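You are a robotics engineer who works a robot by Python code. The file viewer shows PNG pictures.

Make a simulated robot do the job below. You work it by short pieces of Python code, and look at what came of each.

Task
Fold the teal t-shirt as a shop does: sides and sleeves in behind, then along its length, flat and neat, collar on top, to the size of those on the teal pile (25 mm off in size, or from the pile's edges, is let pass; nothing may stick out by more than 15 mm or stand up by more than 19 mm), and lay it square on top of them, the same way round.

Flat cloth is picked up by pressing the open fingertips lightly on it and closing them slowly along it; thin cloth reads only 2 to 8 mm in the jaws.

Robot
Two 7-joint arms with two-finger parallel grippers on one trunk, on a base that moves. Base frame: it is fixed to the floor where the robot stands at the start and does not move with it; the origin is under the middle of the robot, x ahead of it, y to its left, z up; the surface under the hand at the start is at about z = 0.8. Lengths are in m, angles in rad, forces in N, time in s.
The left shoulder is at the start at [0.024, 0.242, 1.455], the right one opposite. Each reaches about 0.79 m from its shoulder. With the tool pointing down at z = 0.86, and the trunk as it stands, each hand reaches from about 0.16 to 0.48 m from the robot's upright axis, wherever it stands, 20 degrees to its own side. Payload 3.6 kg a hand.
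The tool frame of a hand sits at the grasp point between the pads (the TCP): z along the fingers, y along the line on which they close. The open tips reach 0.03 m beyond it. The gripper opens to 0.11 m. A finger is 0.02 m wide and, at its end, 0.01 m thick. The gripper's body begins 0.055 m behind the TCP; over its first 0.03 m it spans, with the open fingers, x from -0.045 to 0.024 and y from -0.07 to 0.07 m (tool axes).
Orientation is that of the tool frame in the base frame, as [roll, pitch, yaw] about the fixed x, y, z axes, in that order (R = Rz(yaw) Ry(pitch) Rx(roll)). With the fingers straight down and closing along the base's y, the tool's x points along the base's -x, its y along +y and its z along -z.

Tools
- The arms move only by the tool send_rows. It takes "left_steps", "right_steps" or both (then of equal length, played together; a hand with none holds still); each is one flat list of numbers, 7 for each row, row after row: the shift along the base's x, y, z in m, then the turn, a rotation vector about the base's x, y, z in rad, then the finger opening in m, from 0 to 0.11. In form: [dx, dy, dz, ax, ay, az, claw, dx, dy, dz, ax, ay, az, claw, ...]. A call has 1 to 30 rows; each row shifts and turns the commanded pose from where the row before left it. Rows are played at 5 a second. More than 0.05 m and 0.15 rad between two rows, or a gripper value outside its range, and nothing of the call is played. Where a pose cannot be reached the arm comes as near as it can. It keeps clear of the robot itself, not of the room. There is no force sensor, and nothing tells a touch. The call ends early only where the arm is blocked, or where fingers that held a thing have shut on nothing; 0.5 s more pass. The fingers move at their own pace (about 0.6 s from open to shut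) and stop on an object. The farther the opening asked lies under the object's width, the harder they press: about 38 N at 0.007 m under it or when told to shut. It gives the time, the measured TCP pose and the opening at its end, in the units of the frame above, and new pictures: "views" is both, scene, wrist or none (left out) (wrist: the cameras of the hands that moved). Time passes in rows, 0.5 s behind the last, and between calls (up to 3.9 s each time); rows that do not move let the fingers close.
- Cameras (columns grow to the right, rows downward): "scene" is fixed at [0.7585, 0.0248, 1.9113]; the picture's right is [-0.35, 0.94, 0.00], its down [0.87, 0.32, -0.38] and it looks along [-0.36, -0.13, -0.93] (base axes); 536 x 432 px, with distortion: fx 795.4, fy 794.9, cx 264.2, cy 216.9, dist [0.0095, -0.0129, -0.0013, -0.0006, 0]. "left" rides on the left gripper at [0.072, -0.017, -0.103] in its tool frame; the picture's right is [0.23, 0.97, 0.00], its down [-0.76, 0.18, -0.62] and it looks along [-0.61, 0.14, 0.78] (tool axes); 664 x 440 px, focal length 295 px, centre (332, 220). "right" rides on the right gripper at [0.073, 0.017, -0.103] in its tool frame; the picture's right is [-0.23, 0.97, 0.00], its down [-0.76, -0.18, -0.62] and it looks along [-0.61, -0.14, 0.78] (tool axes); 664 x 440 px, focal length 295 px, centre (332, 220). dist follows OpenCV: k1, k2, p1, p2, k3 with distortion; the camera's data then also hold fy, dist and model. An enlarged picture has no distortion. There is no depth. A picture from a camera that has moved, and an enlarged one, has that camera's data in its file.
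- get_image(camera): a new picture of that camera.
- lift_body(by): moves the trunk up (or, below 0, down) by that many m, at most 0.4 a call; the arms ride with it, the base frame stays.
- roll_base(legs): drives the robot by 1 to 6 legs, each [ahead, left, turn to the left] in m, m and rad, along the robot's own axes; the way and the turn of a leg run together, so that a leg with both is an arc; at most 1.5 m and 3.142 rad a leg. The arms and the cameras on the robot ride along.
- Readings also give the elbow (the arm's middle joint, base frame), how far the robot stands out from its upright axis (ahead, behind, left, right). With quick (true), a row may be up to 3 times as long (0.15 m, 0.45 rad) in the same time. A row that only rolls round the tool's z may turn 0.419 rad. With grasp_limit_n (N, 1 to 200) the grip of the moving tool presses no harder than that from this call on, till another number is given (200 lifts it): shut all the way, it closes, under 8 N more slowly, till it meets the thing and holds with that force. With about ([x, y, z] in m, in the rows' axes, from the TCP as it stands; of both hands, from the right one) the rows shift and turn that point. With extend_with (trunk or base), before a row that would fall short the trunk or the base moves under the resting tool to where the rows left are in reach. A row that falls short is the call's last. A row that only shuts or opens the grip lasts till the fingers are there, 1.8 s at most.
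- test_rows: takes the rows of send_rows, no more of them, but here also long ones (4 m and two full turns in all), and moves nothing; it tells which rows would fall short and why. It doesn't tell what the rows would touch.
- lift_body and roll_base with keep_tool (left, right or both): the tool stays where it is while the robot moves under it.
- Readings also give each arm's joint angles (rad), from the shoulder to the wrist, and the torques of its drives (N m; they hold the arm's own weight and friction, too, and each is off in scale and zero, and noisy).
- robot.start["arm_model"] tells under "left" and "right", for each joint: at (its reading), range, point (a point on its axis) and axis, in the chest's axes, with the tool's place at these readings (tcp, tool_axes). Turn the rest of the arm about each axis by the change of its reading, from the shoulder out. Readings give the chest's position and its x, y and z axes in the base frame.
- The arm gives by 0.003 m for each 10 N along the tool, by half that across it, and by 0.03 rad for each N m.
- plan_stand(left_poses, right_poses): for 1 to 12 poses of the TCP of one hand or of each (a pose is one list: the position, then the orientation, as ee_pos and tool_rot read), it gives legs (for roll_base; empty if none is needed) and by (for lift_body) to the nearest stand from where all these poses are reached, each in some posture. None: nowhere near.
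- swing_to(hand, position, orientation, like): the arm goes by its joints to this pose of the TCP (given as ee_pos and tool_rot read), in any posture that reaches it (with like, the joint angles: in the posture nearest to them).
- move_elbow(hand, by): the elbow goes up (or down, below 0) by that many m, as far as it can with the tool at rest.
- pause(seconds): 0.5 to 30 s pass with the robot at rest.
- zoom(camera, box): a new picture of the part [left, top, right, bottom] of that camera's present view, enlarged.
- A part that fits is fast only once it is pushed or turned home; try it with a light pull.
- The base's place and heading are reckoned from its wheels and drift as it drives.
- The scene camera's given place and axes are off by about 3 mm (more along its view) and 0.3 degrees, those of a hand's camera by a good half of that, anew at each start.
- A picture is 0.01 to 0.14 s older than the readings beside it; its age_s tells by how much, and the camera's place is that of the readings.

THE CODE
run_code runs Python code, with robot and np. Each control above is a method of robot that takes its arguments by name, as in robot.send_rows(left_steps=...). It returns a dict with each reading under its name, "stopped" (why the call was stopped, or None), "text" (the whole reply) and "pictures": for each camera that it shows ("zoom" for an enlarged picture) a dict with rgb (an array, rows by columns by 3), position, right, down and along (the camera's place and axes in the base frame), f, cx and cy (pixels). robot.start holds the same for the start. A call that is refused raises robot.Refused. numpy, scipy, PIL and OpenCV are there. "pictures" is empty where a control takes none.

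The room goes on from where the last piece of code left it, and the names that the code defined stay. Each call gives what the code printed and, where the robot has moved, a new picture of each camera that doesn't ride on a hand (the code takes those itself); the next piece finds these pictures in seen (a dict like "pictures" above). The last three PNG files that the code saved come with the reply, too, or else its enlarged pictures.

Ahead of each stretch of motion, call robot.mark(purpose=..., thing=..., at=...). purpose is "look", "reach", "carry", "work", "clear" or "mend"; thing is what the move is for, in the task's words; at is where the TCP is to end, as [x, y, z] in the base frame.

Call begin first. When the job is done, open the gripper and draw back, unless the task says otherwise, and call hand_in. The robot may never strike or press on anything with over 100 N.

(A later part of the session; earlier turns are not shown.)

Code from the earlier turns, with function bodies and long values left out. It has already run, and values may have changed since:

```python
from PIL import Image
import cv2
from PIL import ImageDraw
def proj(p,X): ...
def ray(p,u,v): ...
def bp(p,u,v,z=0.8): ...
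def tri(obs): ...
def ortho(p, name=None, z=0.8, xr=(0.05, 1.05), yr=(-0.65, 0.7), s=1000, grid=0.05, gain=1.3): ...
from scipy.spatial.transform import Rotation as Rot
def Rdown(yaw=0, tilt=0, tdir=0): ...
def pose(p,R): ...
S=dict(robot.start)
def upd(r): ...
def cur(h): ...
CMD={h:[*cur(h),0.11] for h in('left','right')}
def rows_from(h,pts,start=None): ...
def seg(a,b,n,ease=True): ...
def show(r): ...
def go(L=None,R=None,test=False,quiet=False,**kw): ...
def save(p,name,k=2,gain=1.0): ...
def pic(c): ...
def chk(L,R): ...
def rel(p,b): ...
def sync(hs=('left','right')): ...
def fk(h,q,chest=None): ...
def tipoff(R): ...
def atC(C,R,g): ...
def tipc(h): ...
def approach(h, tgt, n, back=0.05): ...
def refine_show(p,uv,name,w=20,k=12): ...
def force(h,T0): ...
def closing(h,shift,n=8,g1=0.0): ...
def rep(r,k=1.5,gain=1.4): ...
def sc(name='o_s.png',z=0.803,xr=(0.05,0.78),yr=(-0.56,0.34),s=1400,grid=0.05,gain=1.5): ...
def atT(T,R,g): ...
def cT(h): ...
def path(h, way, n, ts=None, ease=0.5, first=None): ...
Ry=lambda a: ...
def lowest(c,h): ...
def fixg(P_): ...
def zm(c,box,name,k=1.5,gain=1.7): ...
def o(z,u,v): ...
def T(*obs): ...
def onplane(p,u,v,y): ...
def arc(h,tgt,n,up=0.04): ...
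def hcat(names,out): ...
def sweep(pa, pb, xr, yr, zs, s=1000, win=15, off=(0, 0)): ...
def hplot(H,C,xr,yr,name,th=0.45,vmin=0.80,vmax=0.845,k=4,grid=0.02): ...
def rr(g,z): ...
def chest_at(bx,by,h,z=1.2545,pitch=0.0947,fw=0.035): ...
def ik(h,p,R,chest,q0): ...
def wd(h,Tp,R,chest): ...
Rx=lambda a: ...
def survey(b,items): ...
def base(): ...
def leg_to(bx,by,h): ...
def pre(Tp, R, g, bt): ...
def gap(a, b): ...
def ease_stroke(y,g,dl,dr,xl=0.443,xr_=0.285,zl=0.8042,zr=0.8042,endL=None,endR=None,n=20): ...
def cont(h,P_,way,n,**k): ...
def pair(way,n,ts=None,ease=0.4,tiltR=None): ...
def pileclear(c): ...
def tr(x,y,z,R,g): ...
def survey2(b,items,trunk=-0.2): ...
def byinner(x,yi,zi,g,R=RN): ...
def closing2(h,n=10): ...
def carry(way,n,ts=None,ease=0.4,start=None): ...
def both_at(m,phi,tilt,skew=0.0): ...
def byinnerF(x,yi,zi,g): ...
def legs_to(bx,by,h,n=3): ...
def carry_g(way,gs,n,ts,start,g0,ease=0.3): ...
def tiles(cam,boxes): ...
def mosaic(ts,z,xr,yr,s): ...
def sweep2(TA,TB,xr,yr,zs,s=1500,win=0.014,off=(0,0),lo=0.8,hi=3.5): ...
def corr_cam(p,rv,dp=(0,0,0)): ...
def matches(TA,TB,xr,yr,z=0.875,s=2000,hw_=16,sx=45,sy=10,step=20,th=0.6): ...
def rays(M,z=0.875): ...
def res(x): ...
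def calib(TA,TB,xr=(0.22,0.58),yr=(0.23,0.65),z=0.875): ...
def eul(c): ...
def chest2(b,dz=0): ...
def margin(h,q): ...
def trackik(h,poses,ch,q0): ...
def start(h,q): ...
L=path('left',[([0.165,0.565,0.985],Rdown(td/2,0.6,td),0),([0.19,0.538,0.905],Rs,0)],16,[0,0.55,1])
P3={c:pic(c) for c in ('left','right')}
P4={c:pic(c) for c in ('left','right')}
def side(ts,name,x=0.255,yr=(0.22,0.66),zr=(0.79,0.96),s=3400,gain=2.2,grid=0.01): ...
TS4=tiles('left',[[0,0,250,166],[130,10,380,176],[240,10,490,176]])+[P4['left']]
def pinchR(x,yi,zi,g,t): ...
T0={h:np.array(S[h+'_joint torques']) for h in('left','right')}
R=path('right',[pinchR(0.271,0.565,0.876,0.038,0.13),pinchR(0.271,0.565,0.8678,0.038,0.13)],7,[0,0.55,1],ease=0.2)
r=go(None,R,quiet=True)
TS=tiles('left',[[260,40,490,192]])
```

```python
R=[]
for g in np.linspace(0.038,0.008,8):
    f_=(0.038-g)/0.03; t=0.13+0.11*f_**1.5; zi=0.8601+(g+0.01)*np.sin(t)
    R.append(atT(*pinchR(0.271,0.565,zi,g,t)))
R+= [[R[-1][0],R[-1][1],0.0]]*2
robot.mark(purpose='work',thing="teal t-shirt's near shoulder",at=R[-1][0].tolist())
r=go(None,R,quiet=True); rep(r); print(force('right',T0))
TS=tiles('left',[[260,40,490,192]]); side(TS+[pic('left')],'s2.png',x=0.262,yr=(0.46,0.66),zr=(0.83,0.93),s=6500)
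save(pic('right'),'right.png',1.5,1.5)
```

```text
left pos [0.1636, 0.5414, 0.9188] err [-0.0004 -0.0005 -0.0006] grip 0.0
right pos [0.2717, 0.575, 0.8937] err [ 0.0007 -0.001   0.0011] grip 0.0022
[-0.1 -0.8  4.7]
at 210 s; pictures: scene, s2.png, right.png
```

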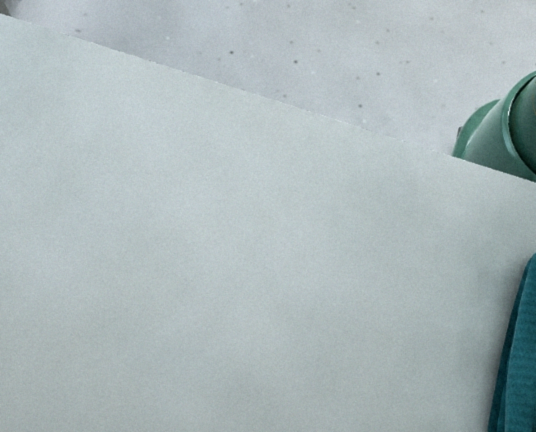

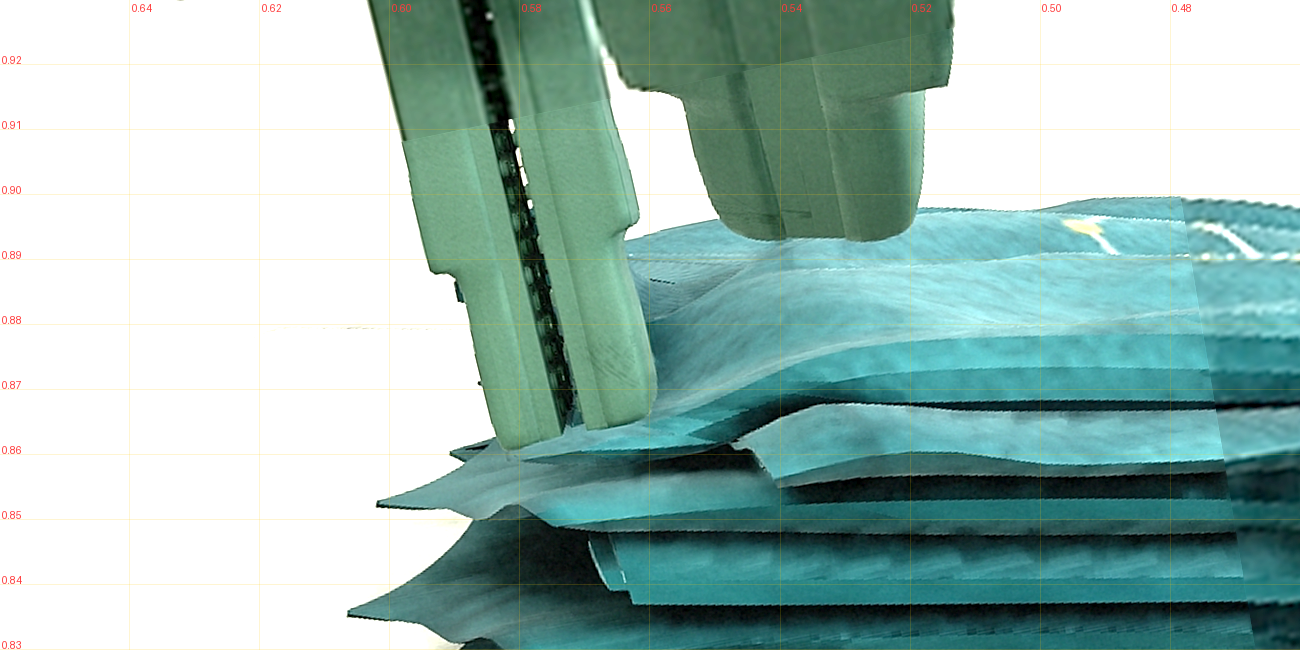

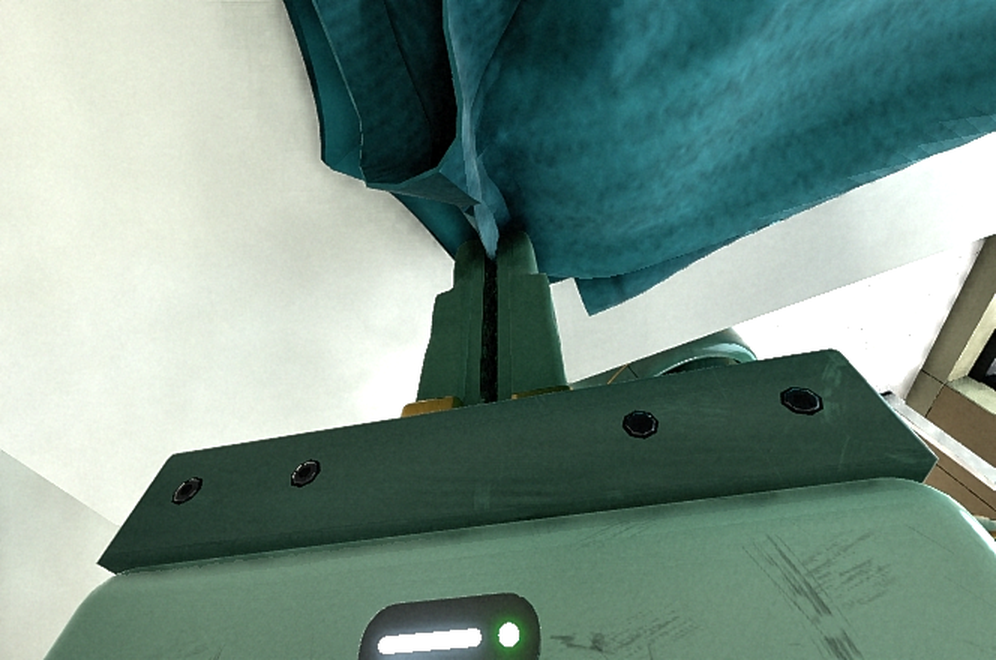

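```python
Rhold=Rot.from_rotvec([0,0.45,0])*Rdown(np.pi,0.40,-np.pi/2); print(Rhold.as_matrix().round(2))
grip0=(cT('right').copy(),CMD['right'][1])
R=path('right',[([0.273,0.570,0.882],Rot.from_rotvec([0,0.1,0])*Rdown(np.pi,0.29,-np.pi/2),0),([0.284,0.568,0.916],Rhold,0)],9,[0,0.4,1])
print(lowest(R[-1],'right'))
r=go(None,R,test=True)
if 'every row' in r['text']:
    robot.mark(purpose='work',thing="teal t-shirt's near shoulder",at=R[-1][0].tolist())
    r=go(None,R,quiet=True); rep(r)
    TS=tiles('left',[[260,40,490,192],[100,20,330,172]]); side(TS+[pic('left')],'s2.png',x=0.262,yr=(0.40,0.64),zr=(0.83,0.95),s=6000)
    save(pic('right'),'right.png',1.5,1.5)
```

```text
[[ 0.9   0.17 -0.4 ]
 [-0.   -0.92 -0.39]
 [-0.43  0.35 -0.83]]
(np.float64(0.952), np.float64(0.971), np.float64(1.038))
right hand would fall short: row 8, 9 (row 8: the arm is stretched; short by 0.007 m and 0.07 rad; the last pose is in reach with the trunk moved by -0.15 m; with extend_with the robot looks for a place from which the rows are in reach)
at 210 s; pictures: scene
```

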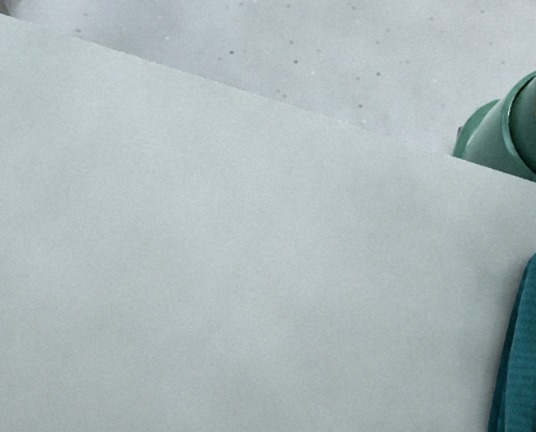

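```python
for a_,b_ in((0.42,0.24),(0.36,0.2),(0.3,0.18)):
    Rhold=Rot.from_rotvec([0,a_,0])*Rdown(np.pi,b_,-np.pi/2)
    R=path('right',[([0.273,0.570,0.882],Rot.from_rotvec([0,0.1,0])*Rdown(np.pi,0.24,-np.pi/2),0),([0.284,0.568,0.916],Rhold,0)],9,[0,0.4,1])
    r=go(None,R,test=True)
    if 'every row' in r['text']: break
print(a_,b_,lowest(R[-1],'right'))
if 'every row' in r['text']:
    robot.mark(purpose='work',thing="teal t-shirt's near shoulder",at=R[-1][0].tolist())
    r=go(None,R,quiet=True); rep(r)
    TS=tiles('left',[[260,40,490,192],[100,20,330,172]]); side(TS+[pic('left')],'s2.png',x=0.262,yr=(0.40,0.64),zr=(0.83,0.95),s=6000)
    save(pic('right'),'right.png',1.5,1.5)
```

```text
every row is in reach
0.42 0.24 (np.float64(0.966), np.float64(0.978), np.float64(1.051))
left pos [0.164, 0.5413, 0.9188] err [ 0.     -0.0006 -0.0006] grip 0.0
right pos [0.296, 0.574, 0.9431] err [ 0.0001 -0.0011  0.0005] grip 0.0022
at 212 s; pictures: scene, s2.png, right.png
```

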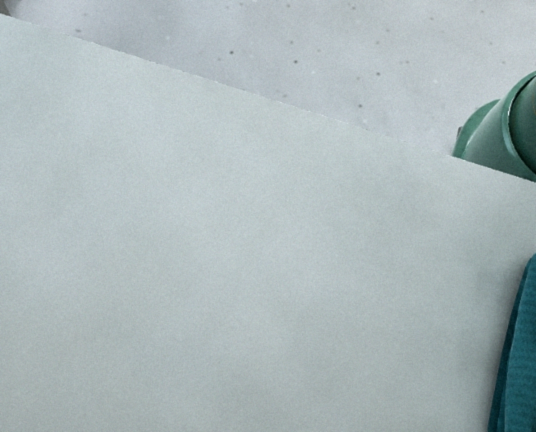

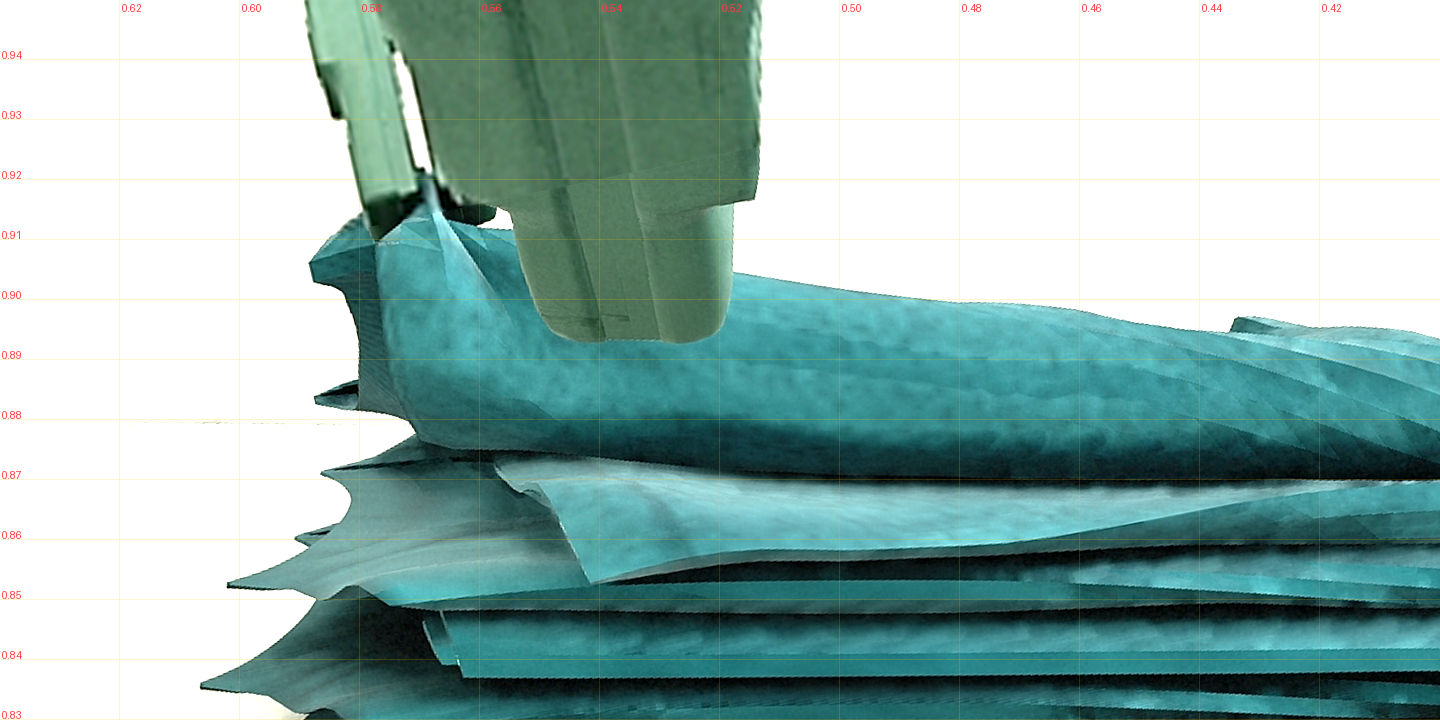

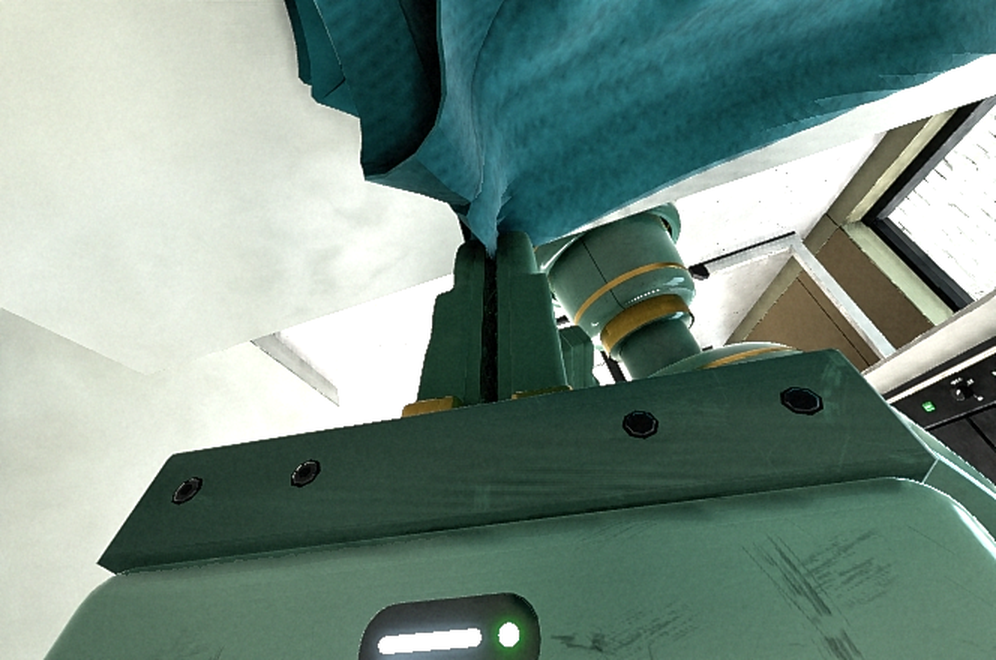

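```python
al=0.55; td=0.12; Rs=Rdown(td,np.pi/2-al,td)
def edgeT(c,R_): return np.asarray(c,float)-0.01*R_.as_matrix()[:,0]   # tip centre from its lower edge
Rhold2=Rot.from_rotvec([0,0.30,0])*Rdown(np.pi,0.2,-np.pi/2)
R=path('right',[([0.320,0.568,0.952],Rhold2,0)],9)
L=path('left',[(edgeT([0.225,0.524,0.884],Rs),Rs,0),(edgeT([0.258,0.522,0.880],Rs),Rs,0)],9,[0,0.55,1])
send=atT(edgeT([0.326,0.522,0.865],Rs),Rs,0)
print(gap(send,R[-1]),gap(L[-1],R[-1]),lowest(send,'left'))
r=go(L,R,test=True)
if 'every row' in r['text']:
    robot.mark(purpose='reach',thing="teal t-shirt's hem flap",at=L[-1][0].tolist())
    r=go(L,R,quiet=True); rep(r)
    p=pic('left'); print(p['position'])
    TS=tiles('left',[[230,60,460,212],[60,40,290,192]]); side(TS+[p],'s2.png',x=0.262,yr=(0.42,0.62),zr=(0.83,0.94),s=6500)
    save(pic('right'),'right.png',1.5,1.5)
```

```text
0.045 0.1 (np.float64(0.897), np.float64(0.852), np.float64(0.929))
every row is in reach
left pos [0.238, 0.5195, 0.9042] err [ 0.0002 -0.0001 -0.    ] grip 0.0
right pos [0.3291, 0.5729, 0.9804] err [ 0.0004 -0.0011  0.0003] grip 0.0022
[0.1143 0.4877 0.8978]
at 215 s; pictures: scene, s2.png, right.png
```

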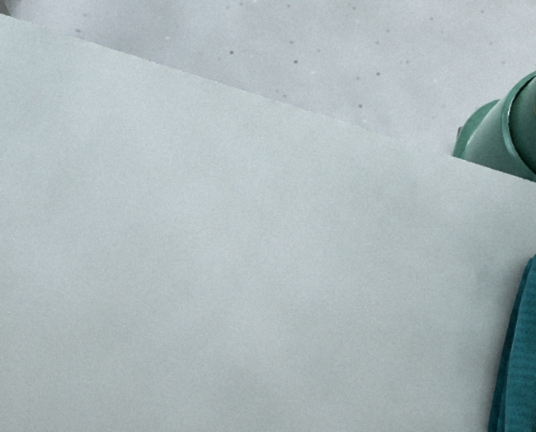

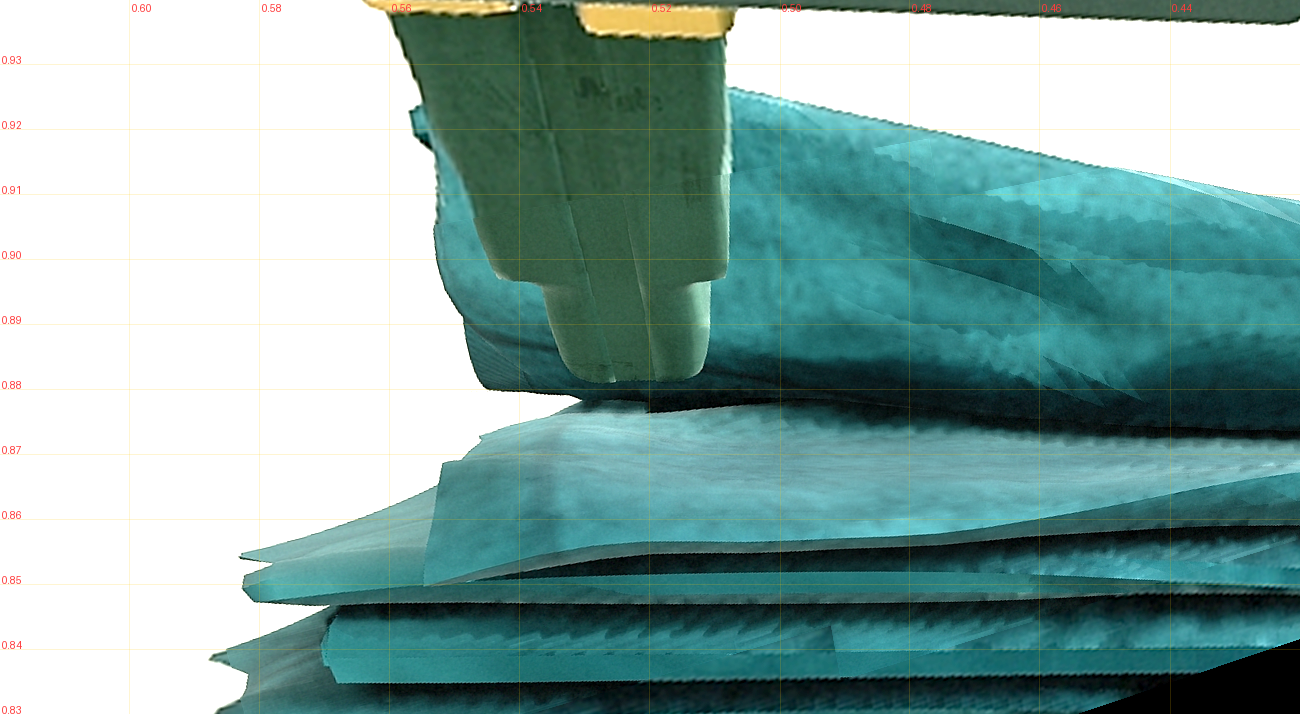

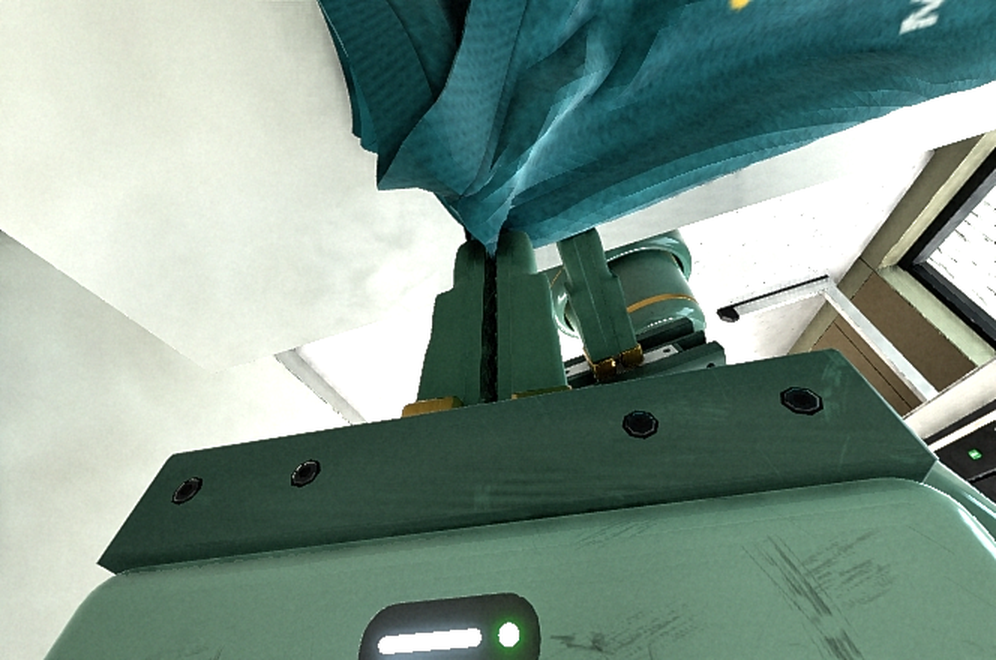

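```python
T0={h:np.array(S[h+'_joint torques']) for h in('left','right')}
zs_=0.8648
L=path('left',[(edgeT([0.283,0.523,0.875],Rs),Rs,0),(edgeT([0.288,0.523,zs_+0.0005],Rs),Rs,0),(edgeT([0.292,0.523,zs_],Rs),Rs,0),(edgeT([0.314,0.524,zs_],Rs),Rs,0)],12,[0,0.25,0.5,0.6,1],ease=0.15)
robot.mark(purpose='work',thing="teal t-shirt's hem flap",at=L[-1][0].tolist())
r=go(L,None,quiet=True); rep(r); print(force('left',T0))
p=pic('left'); print(p['position'])
TS=tiles('left',[[230,40,460,192],[300,0,530,152]]); side(TS+[p],'s2.png',x=0.25,yr=(0.43,0.60),zr=(0.83,0.92),s=7500)
save(p,'left.png',1.5,1.6)
```

```text
left pos [0.2943, 0.5211, 0.8887] err [ 0.0005 -0.0005 -0.0003] grip 0.0
right pos [0.3296, 0.5729, 0.9805] err [ 0.0009 -0.0011  0.0004] grip 0.0022
[-7.9  1.5  1.2]
[0.1706 0.4893 0.8824]
at 218 s; pictures: scene, s2.png, left.png
```

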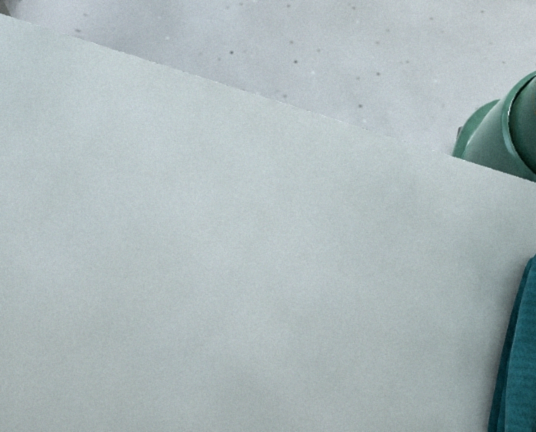

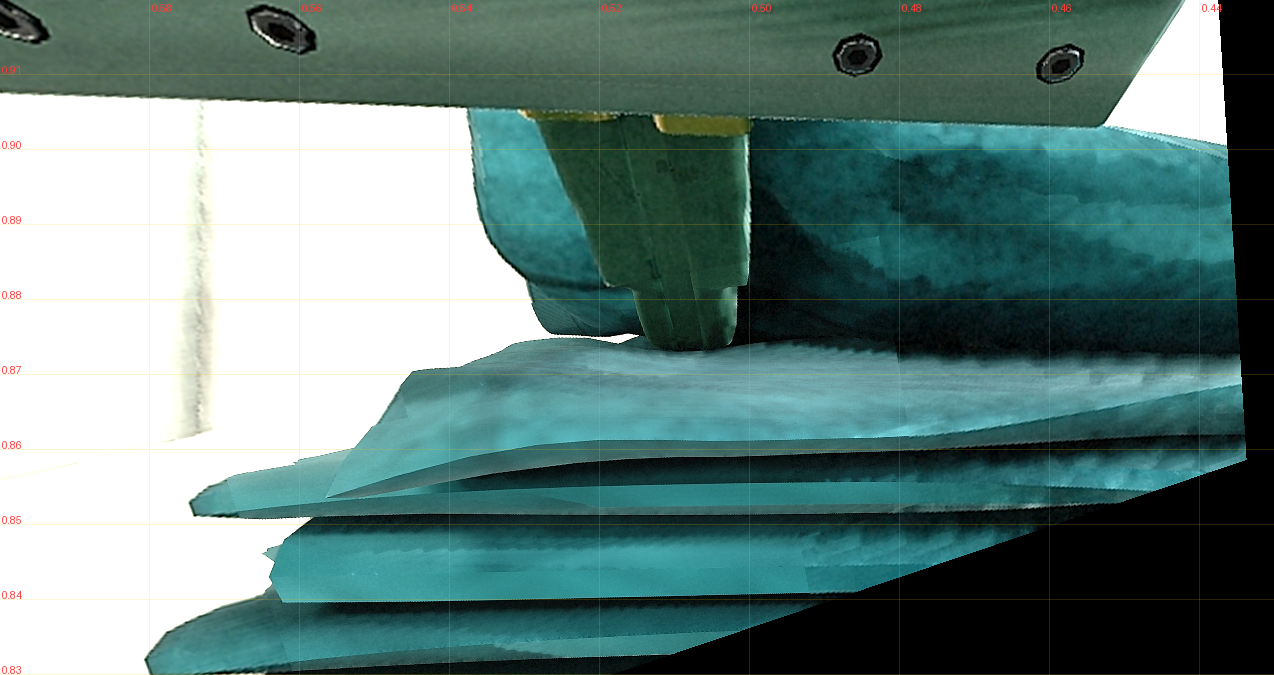

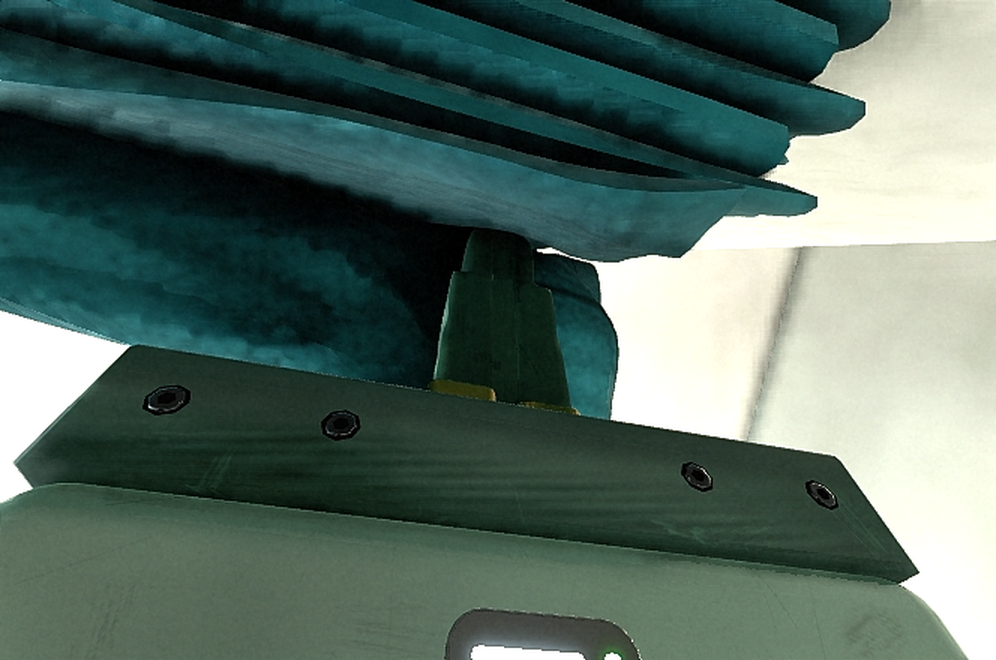

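```python
zs_=0.8626
L=path('left',[(edgeT([0.304,0.524,0.872],Rs),Rs,0),(edgeT([0.288,0.525,0.871],Rs),Rs,0),(edgeT([0.287,0.525,zs_+0.0006],Rs),Rs,0),(edgeT([0.291,0.525,zs_],Rs),Rs,0),(edgeT([0.312,0.526,zs_],Rs),Rs,0)],13,[0,0.14,0.3,0.5,0.62,1],ease=0.1)
robot.mark(purpose='work',thing="teal t-shirt's hem flap",at=L[-1][0].tolist())
T1={h:np.array(S[h+'_joint torques']) for h in('left','right')}
r=go(L,None,quiet=True); rep(r); print(force('left',T0),force('left',T1))
p=pic('left'); print(p['position'])
TS=tiles('left',[[230,40,460,192],[340,40,570,192]]); side(TS+[p],'s2.png',x=0.25,yr=(0.43,0.60),zr=(0.83,0.92),s=7500)
save(p,'left.png',1.5,1.6)
```

```text
left pos [0.2923, 0.5229, 0.8868] err [ 0.0005 -0.0007 -0.    ] grip 0.0
right pos [0.3294, 0.573, 0.9806] err [ 0.0007 -0.001   0.0005] grip 0.0022
[-8.4  0.7  1.2] [-0.5 -0.8 -0. ]
[0.1685 0.4911 0.8804]
at 221 s; pictures: scene, s2.png, left.png
```

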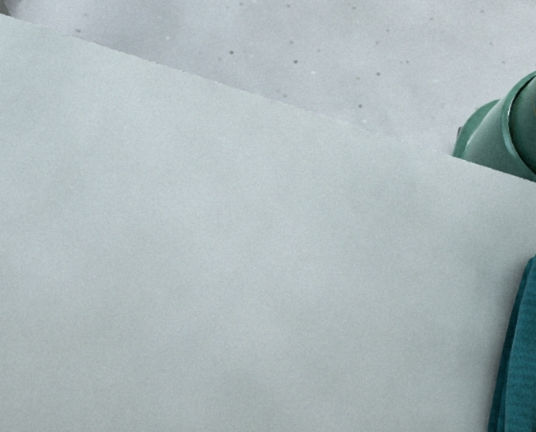

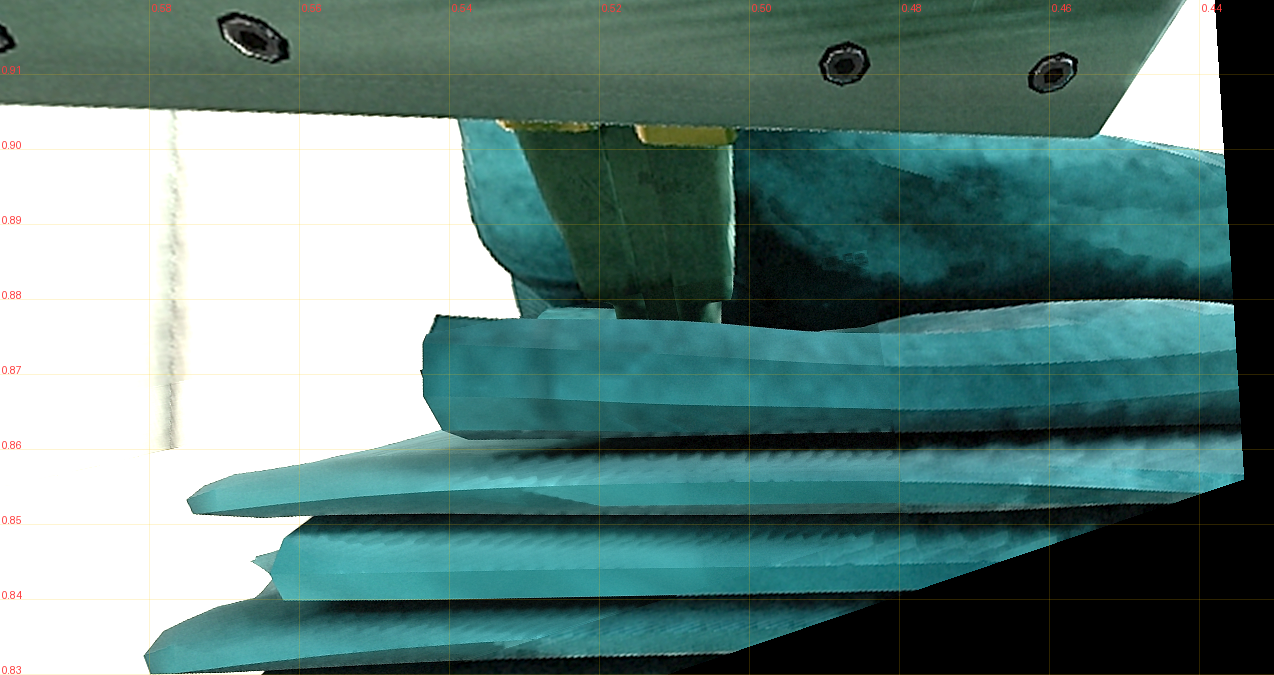

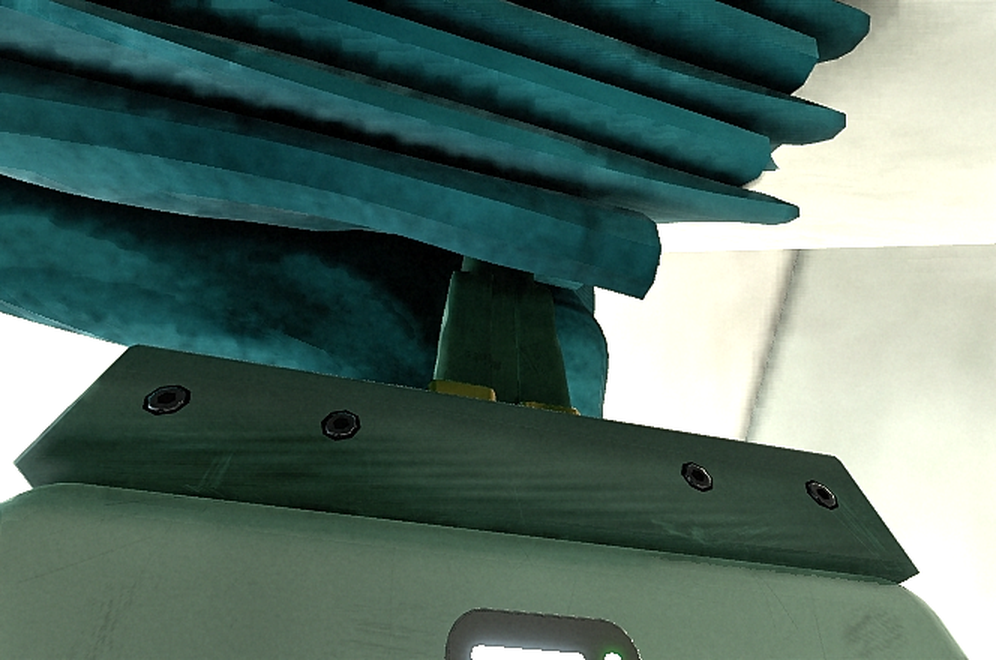

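```python
L=path('left',[(edgeT([0.319,0.526,zs_],Rs),Rs,0),(edgeT([0.319,0.526,0.872],Rs),Rs,0),(edgeT([0.305,0.524,0.893],Rs),Rs,0),(edgeT([0.268,0.520,0.908],Rs),Rs,0)],11,[0,0.25,0.45,0.68,1],ease=0.1)
robot.mark(purpose='work',thing="teal t-shirt's hem flap",at=L[-1][0].tolist())
r=go(L,None,quiet=True); rep(r)
p=pic('left'); print(p['position'])
TS=tiles('left',[[200,10,430,162],[60,0,290,152]]); TS5=TS; side(TS+[p],'s2.png',x=0.255,yr=(0.42,0.60),zr=(0.83,0.93),s=7500)
save(p,'left.png',1.5,1.6)
```

```text
left pos [0.2479, 0.5172, 0.9322] err [ 0.0001 -0.0004 -0.    ] grip 0.0
right pos [0.3295, 0.573, 0.9806] err [ 0.0008 -0.001   0.0005] grip 0.0022
[0.1244 0.4854 0.9258]
at 223 s; pictures: scene, s2.png, left.png
```

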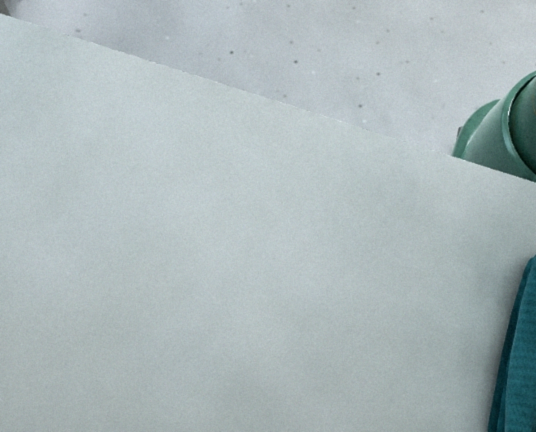

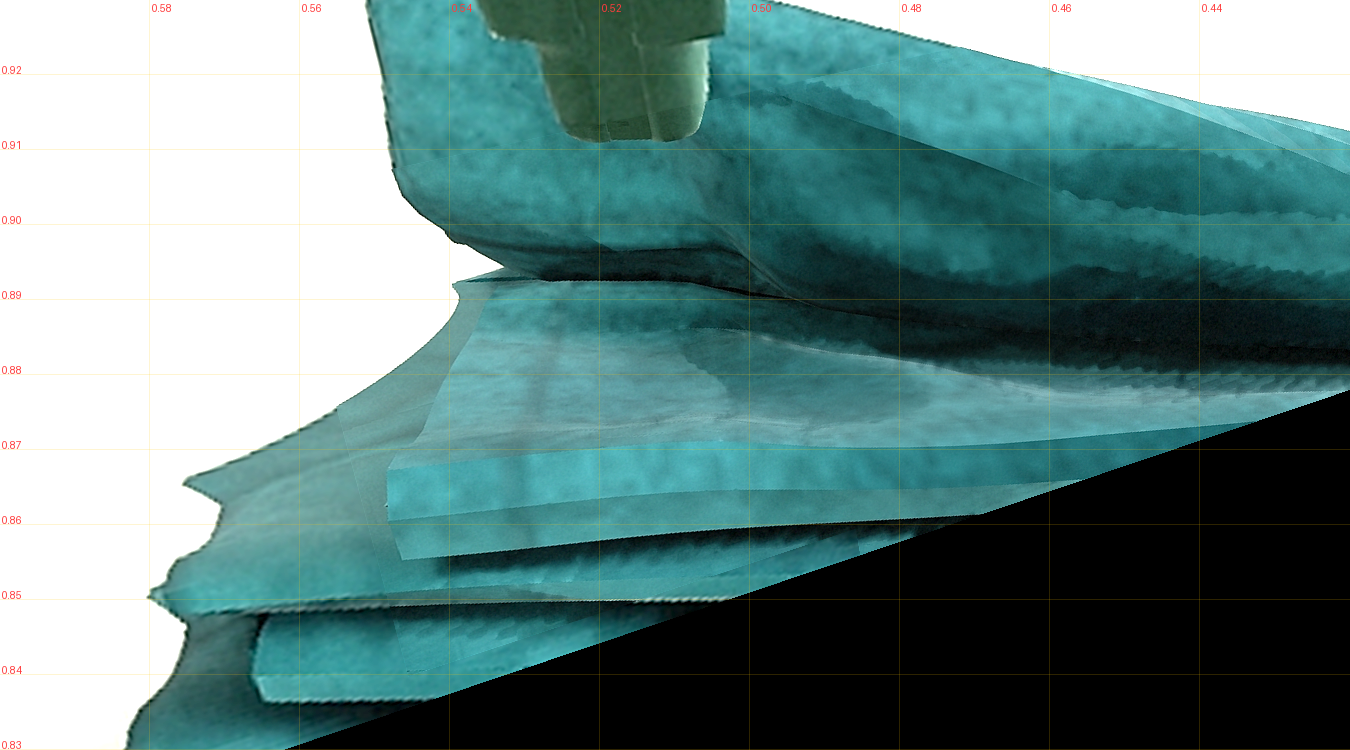

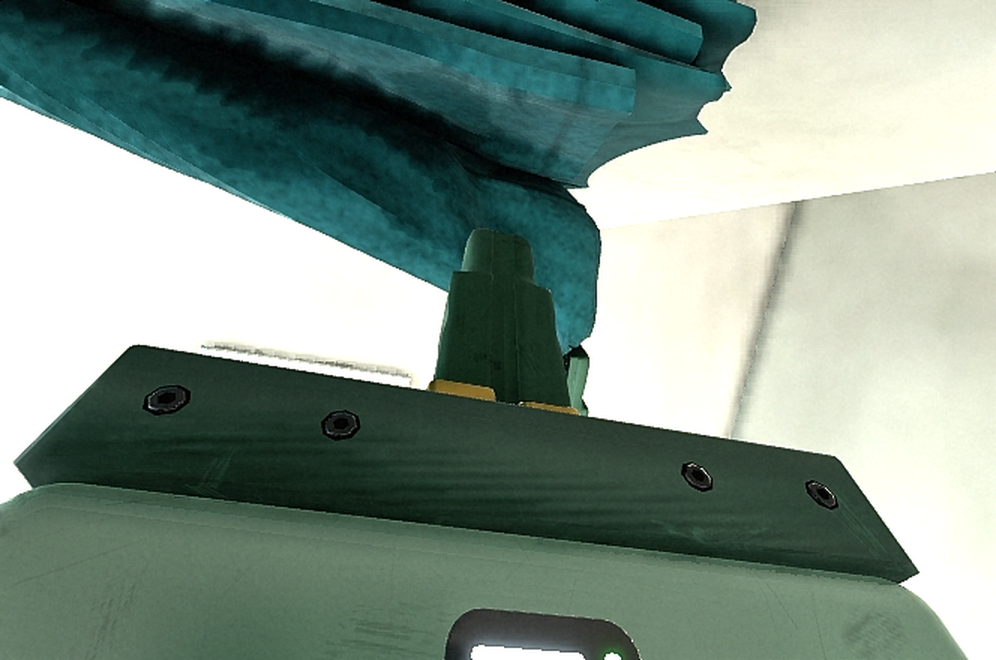

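```python
Z5=zm('left',[270,30,440,143],'zl.png',1.8,2.6)
ortho(Z5,'o.png',z=0.866,xr=(0.22,0.40),yr=(0.45,0.60),s=4500,grid=0.01,gain=2.4)
save(pic('right'),'right.png',1.5,1.5)
```

```text
at 223 s; pictures: zl.png, o.png, right.png
```

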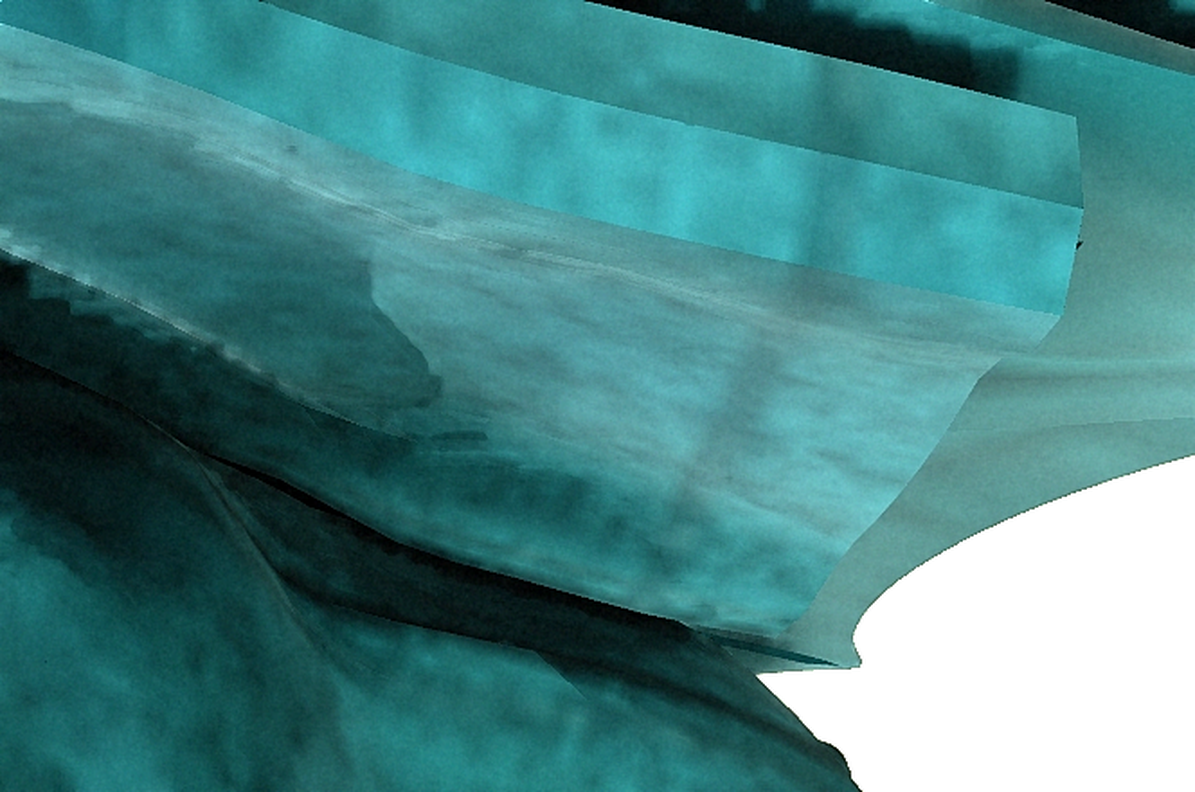

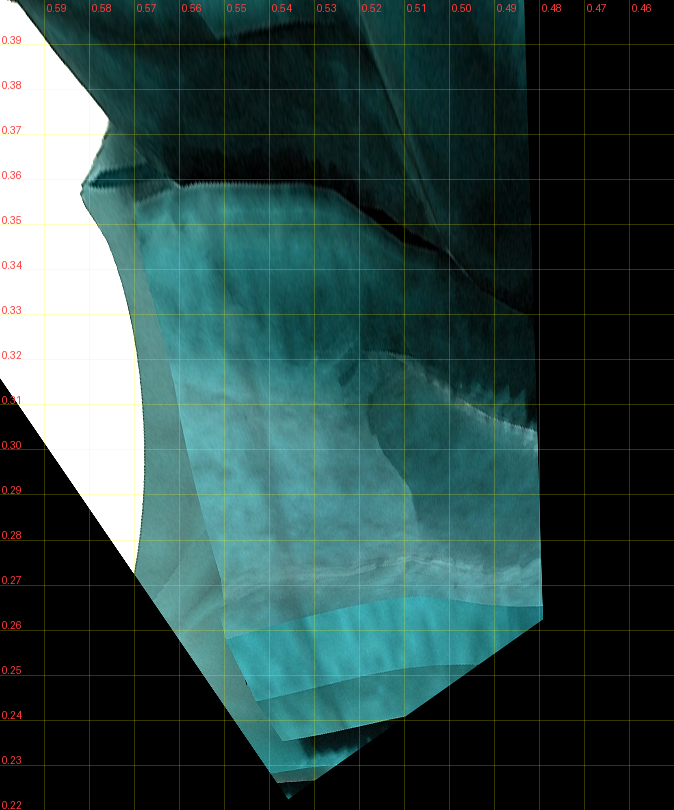

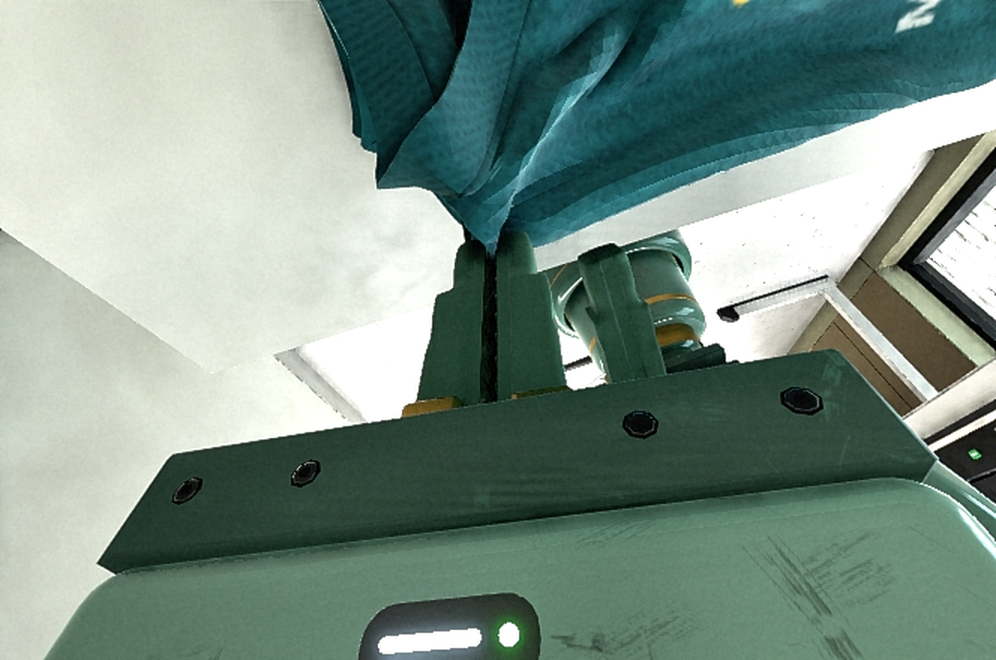

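```python
p0=robot.start['pictures']['scene']
ortho(p0,'o.png',z=0.803,xr=(0.1,1.0),yr=(-0.6,0.4),s=1100,grid=0.05,gain=1.4)
```

```text
at 223 s; pictures: o.png
```

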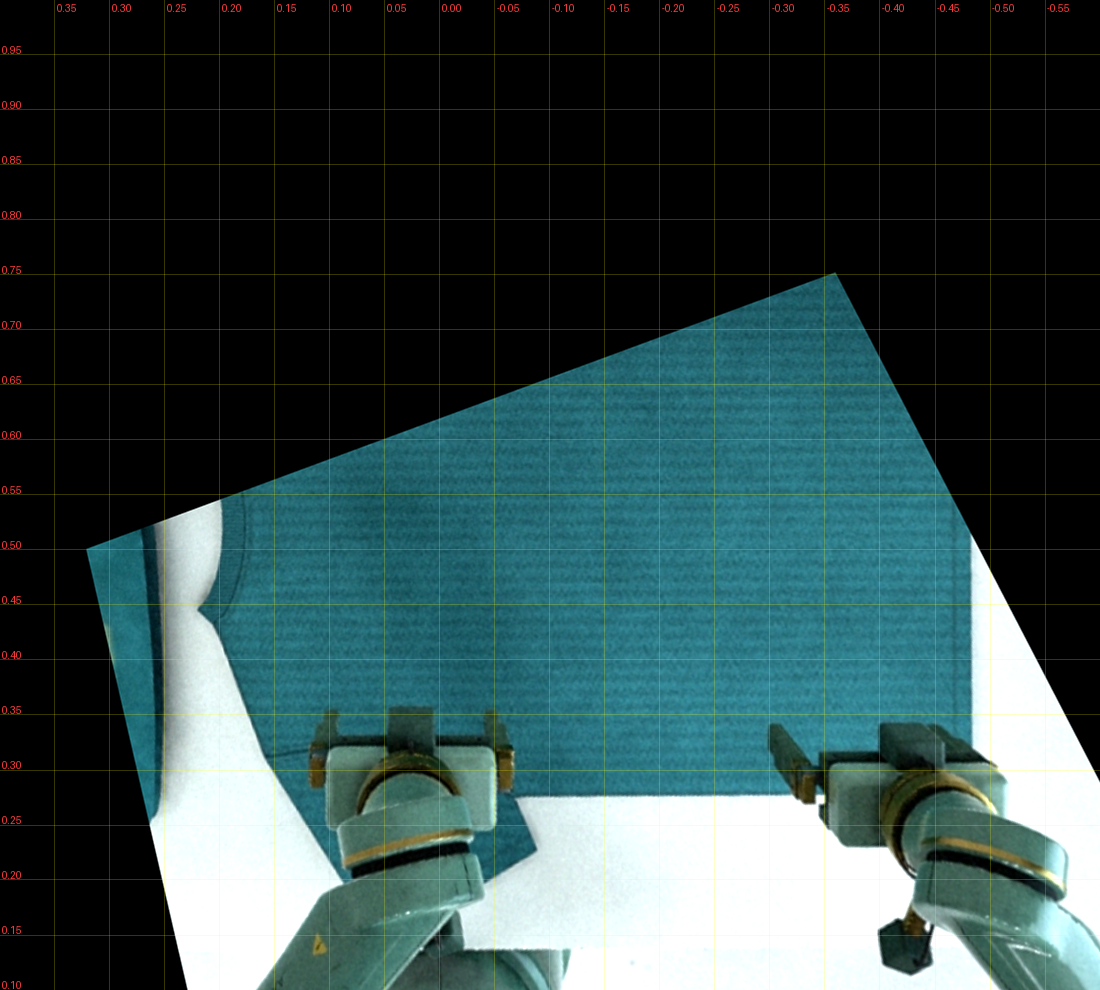

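```python
E=lambda x,y,z:(edgeT([x,y,z],Rs),Rs,0)
L=path('left',[E(0.303,0.526,0.888),E(0.309,0.527,zs_+0.0012),E(0.313,0.527,zs_),E(0.338,0.528,zs_),E(0.338,0.528,0.871),E(0.318,0.525,0.89),E(0.268,0.520,0.902)],22,[0,0.15,0.32,0.39,0.62,0.72,0.84,1],ease=0.1)
print(min(gap(c,CMD['right']) for c in L))
r=go(L,None,test=True)
robot.mark(purpose='work',thing="teal t-shirt's hem flap",at=L[-1][0].tolist())
r=go(L,None,quiet=True); rep(r)
p=pic('left'); print(p['position'])
TS=tiles('left',[[200,10,430,162],[60,0,290,152]]); side(TS+[p],'s2.png',x=0.255,yr=(0.42,0.60),zr=(0.83,0.93),s=7500)
Z6=zm('left',[270,40,440,153],'zl.png',1.8,2.6)
ortho(Z6,'o.png',z=0.866,xr=(0.22,0.40),yr=(0.45,0.60),s=4500,grid=0.01,gain=2.4)
```

```text
0.03
every row is in reach
left pos [0.2477, 0.5172, 0.9257] err [-0.0001 -0.0004 -0.0005] grip 0.0
right pos [0.3295, 0.573, 0.9806] err [ 0.0008 -0.001   0.0005] grip 0.0022
[0.1246 0.4853 0.9192]
at 228 s; pictures: scene, s2.png, zl.png, o.png
```

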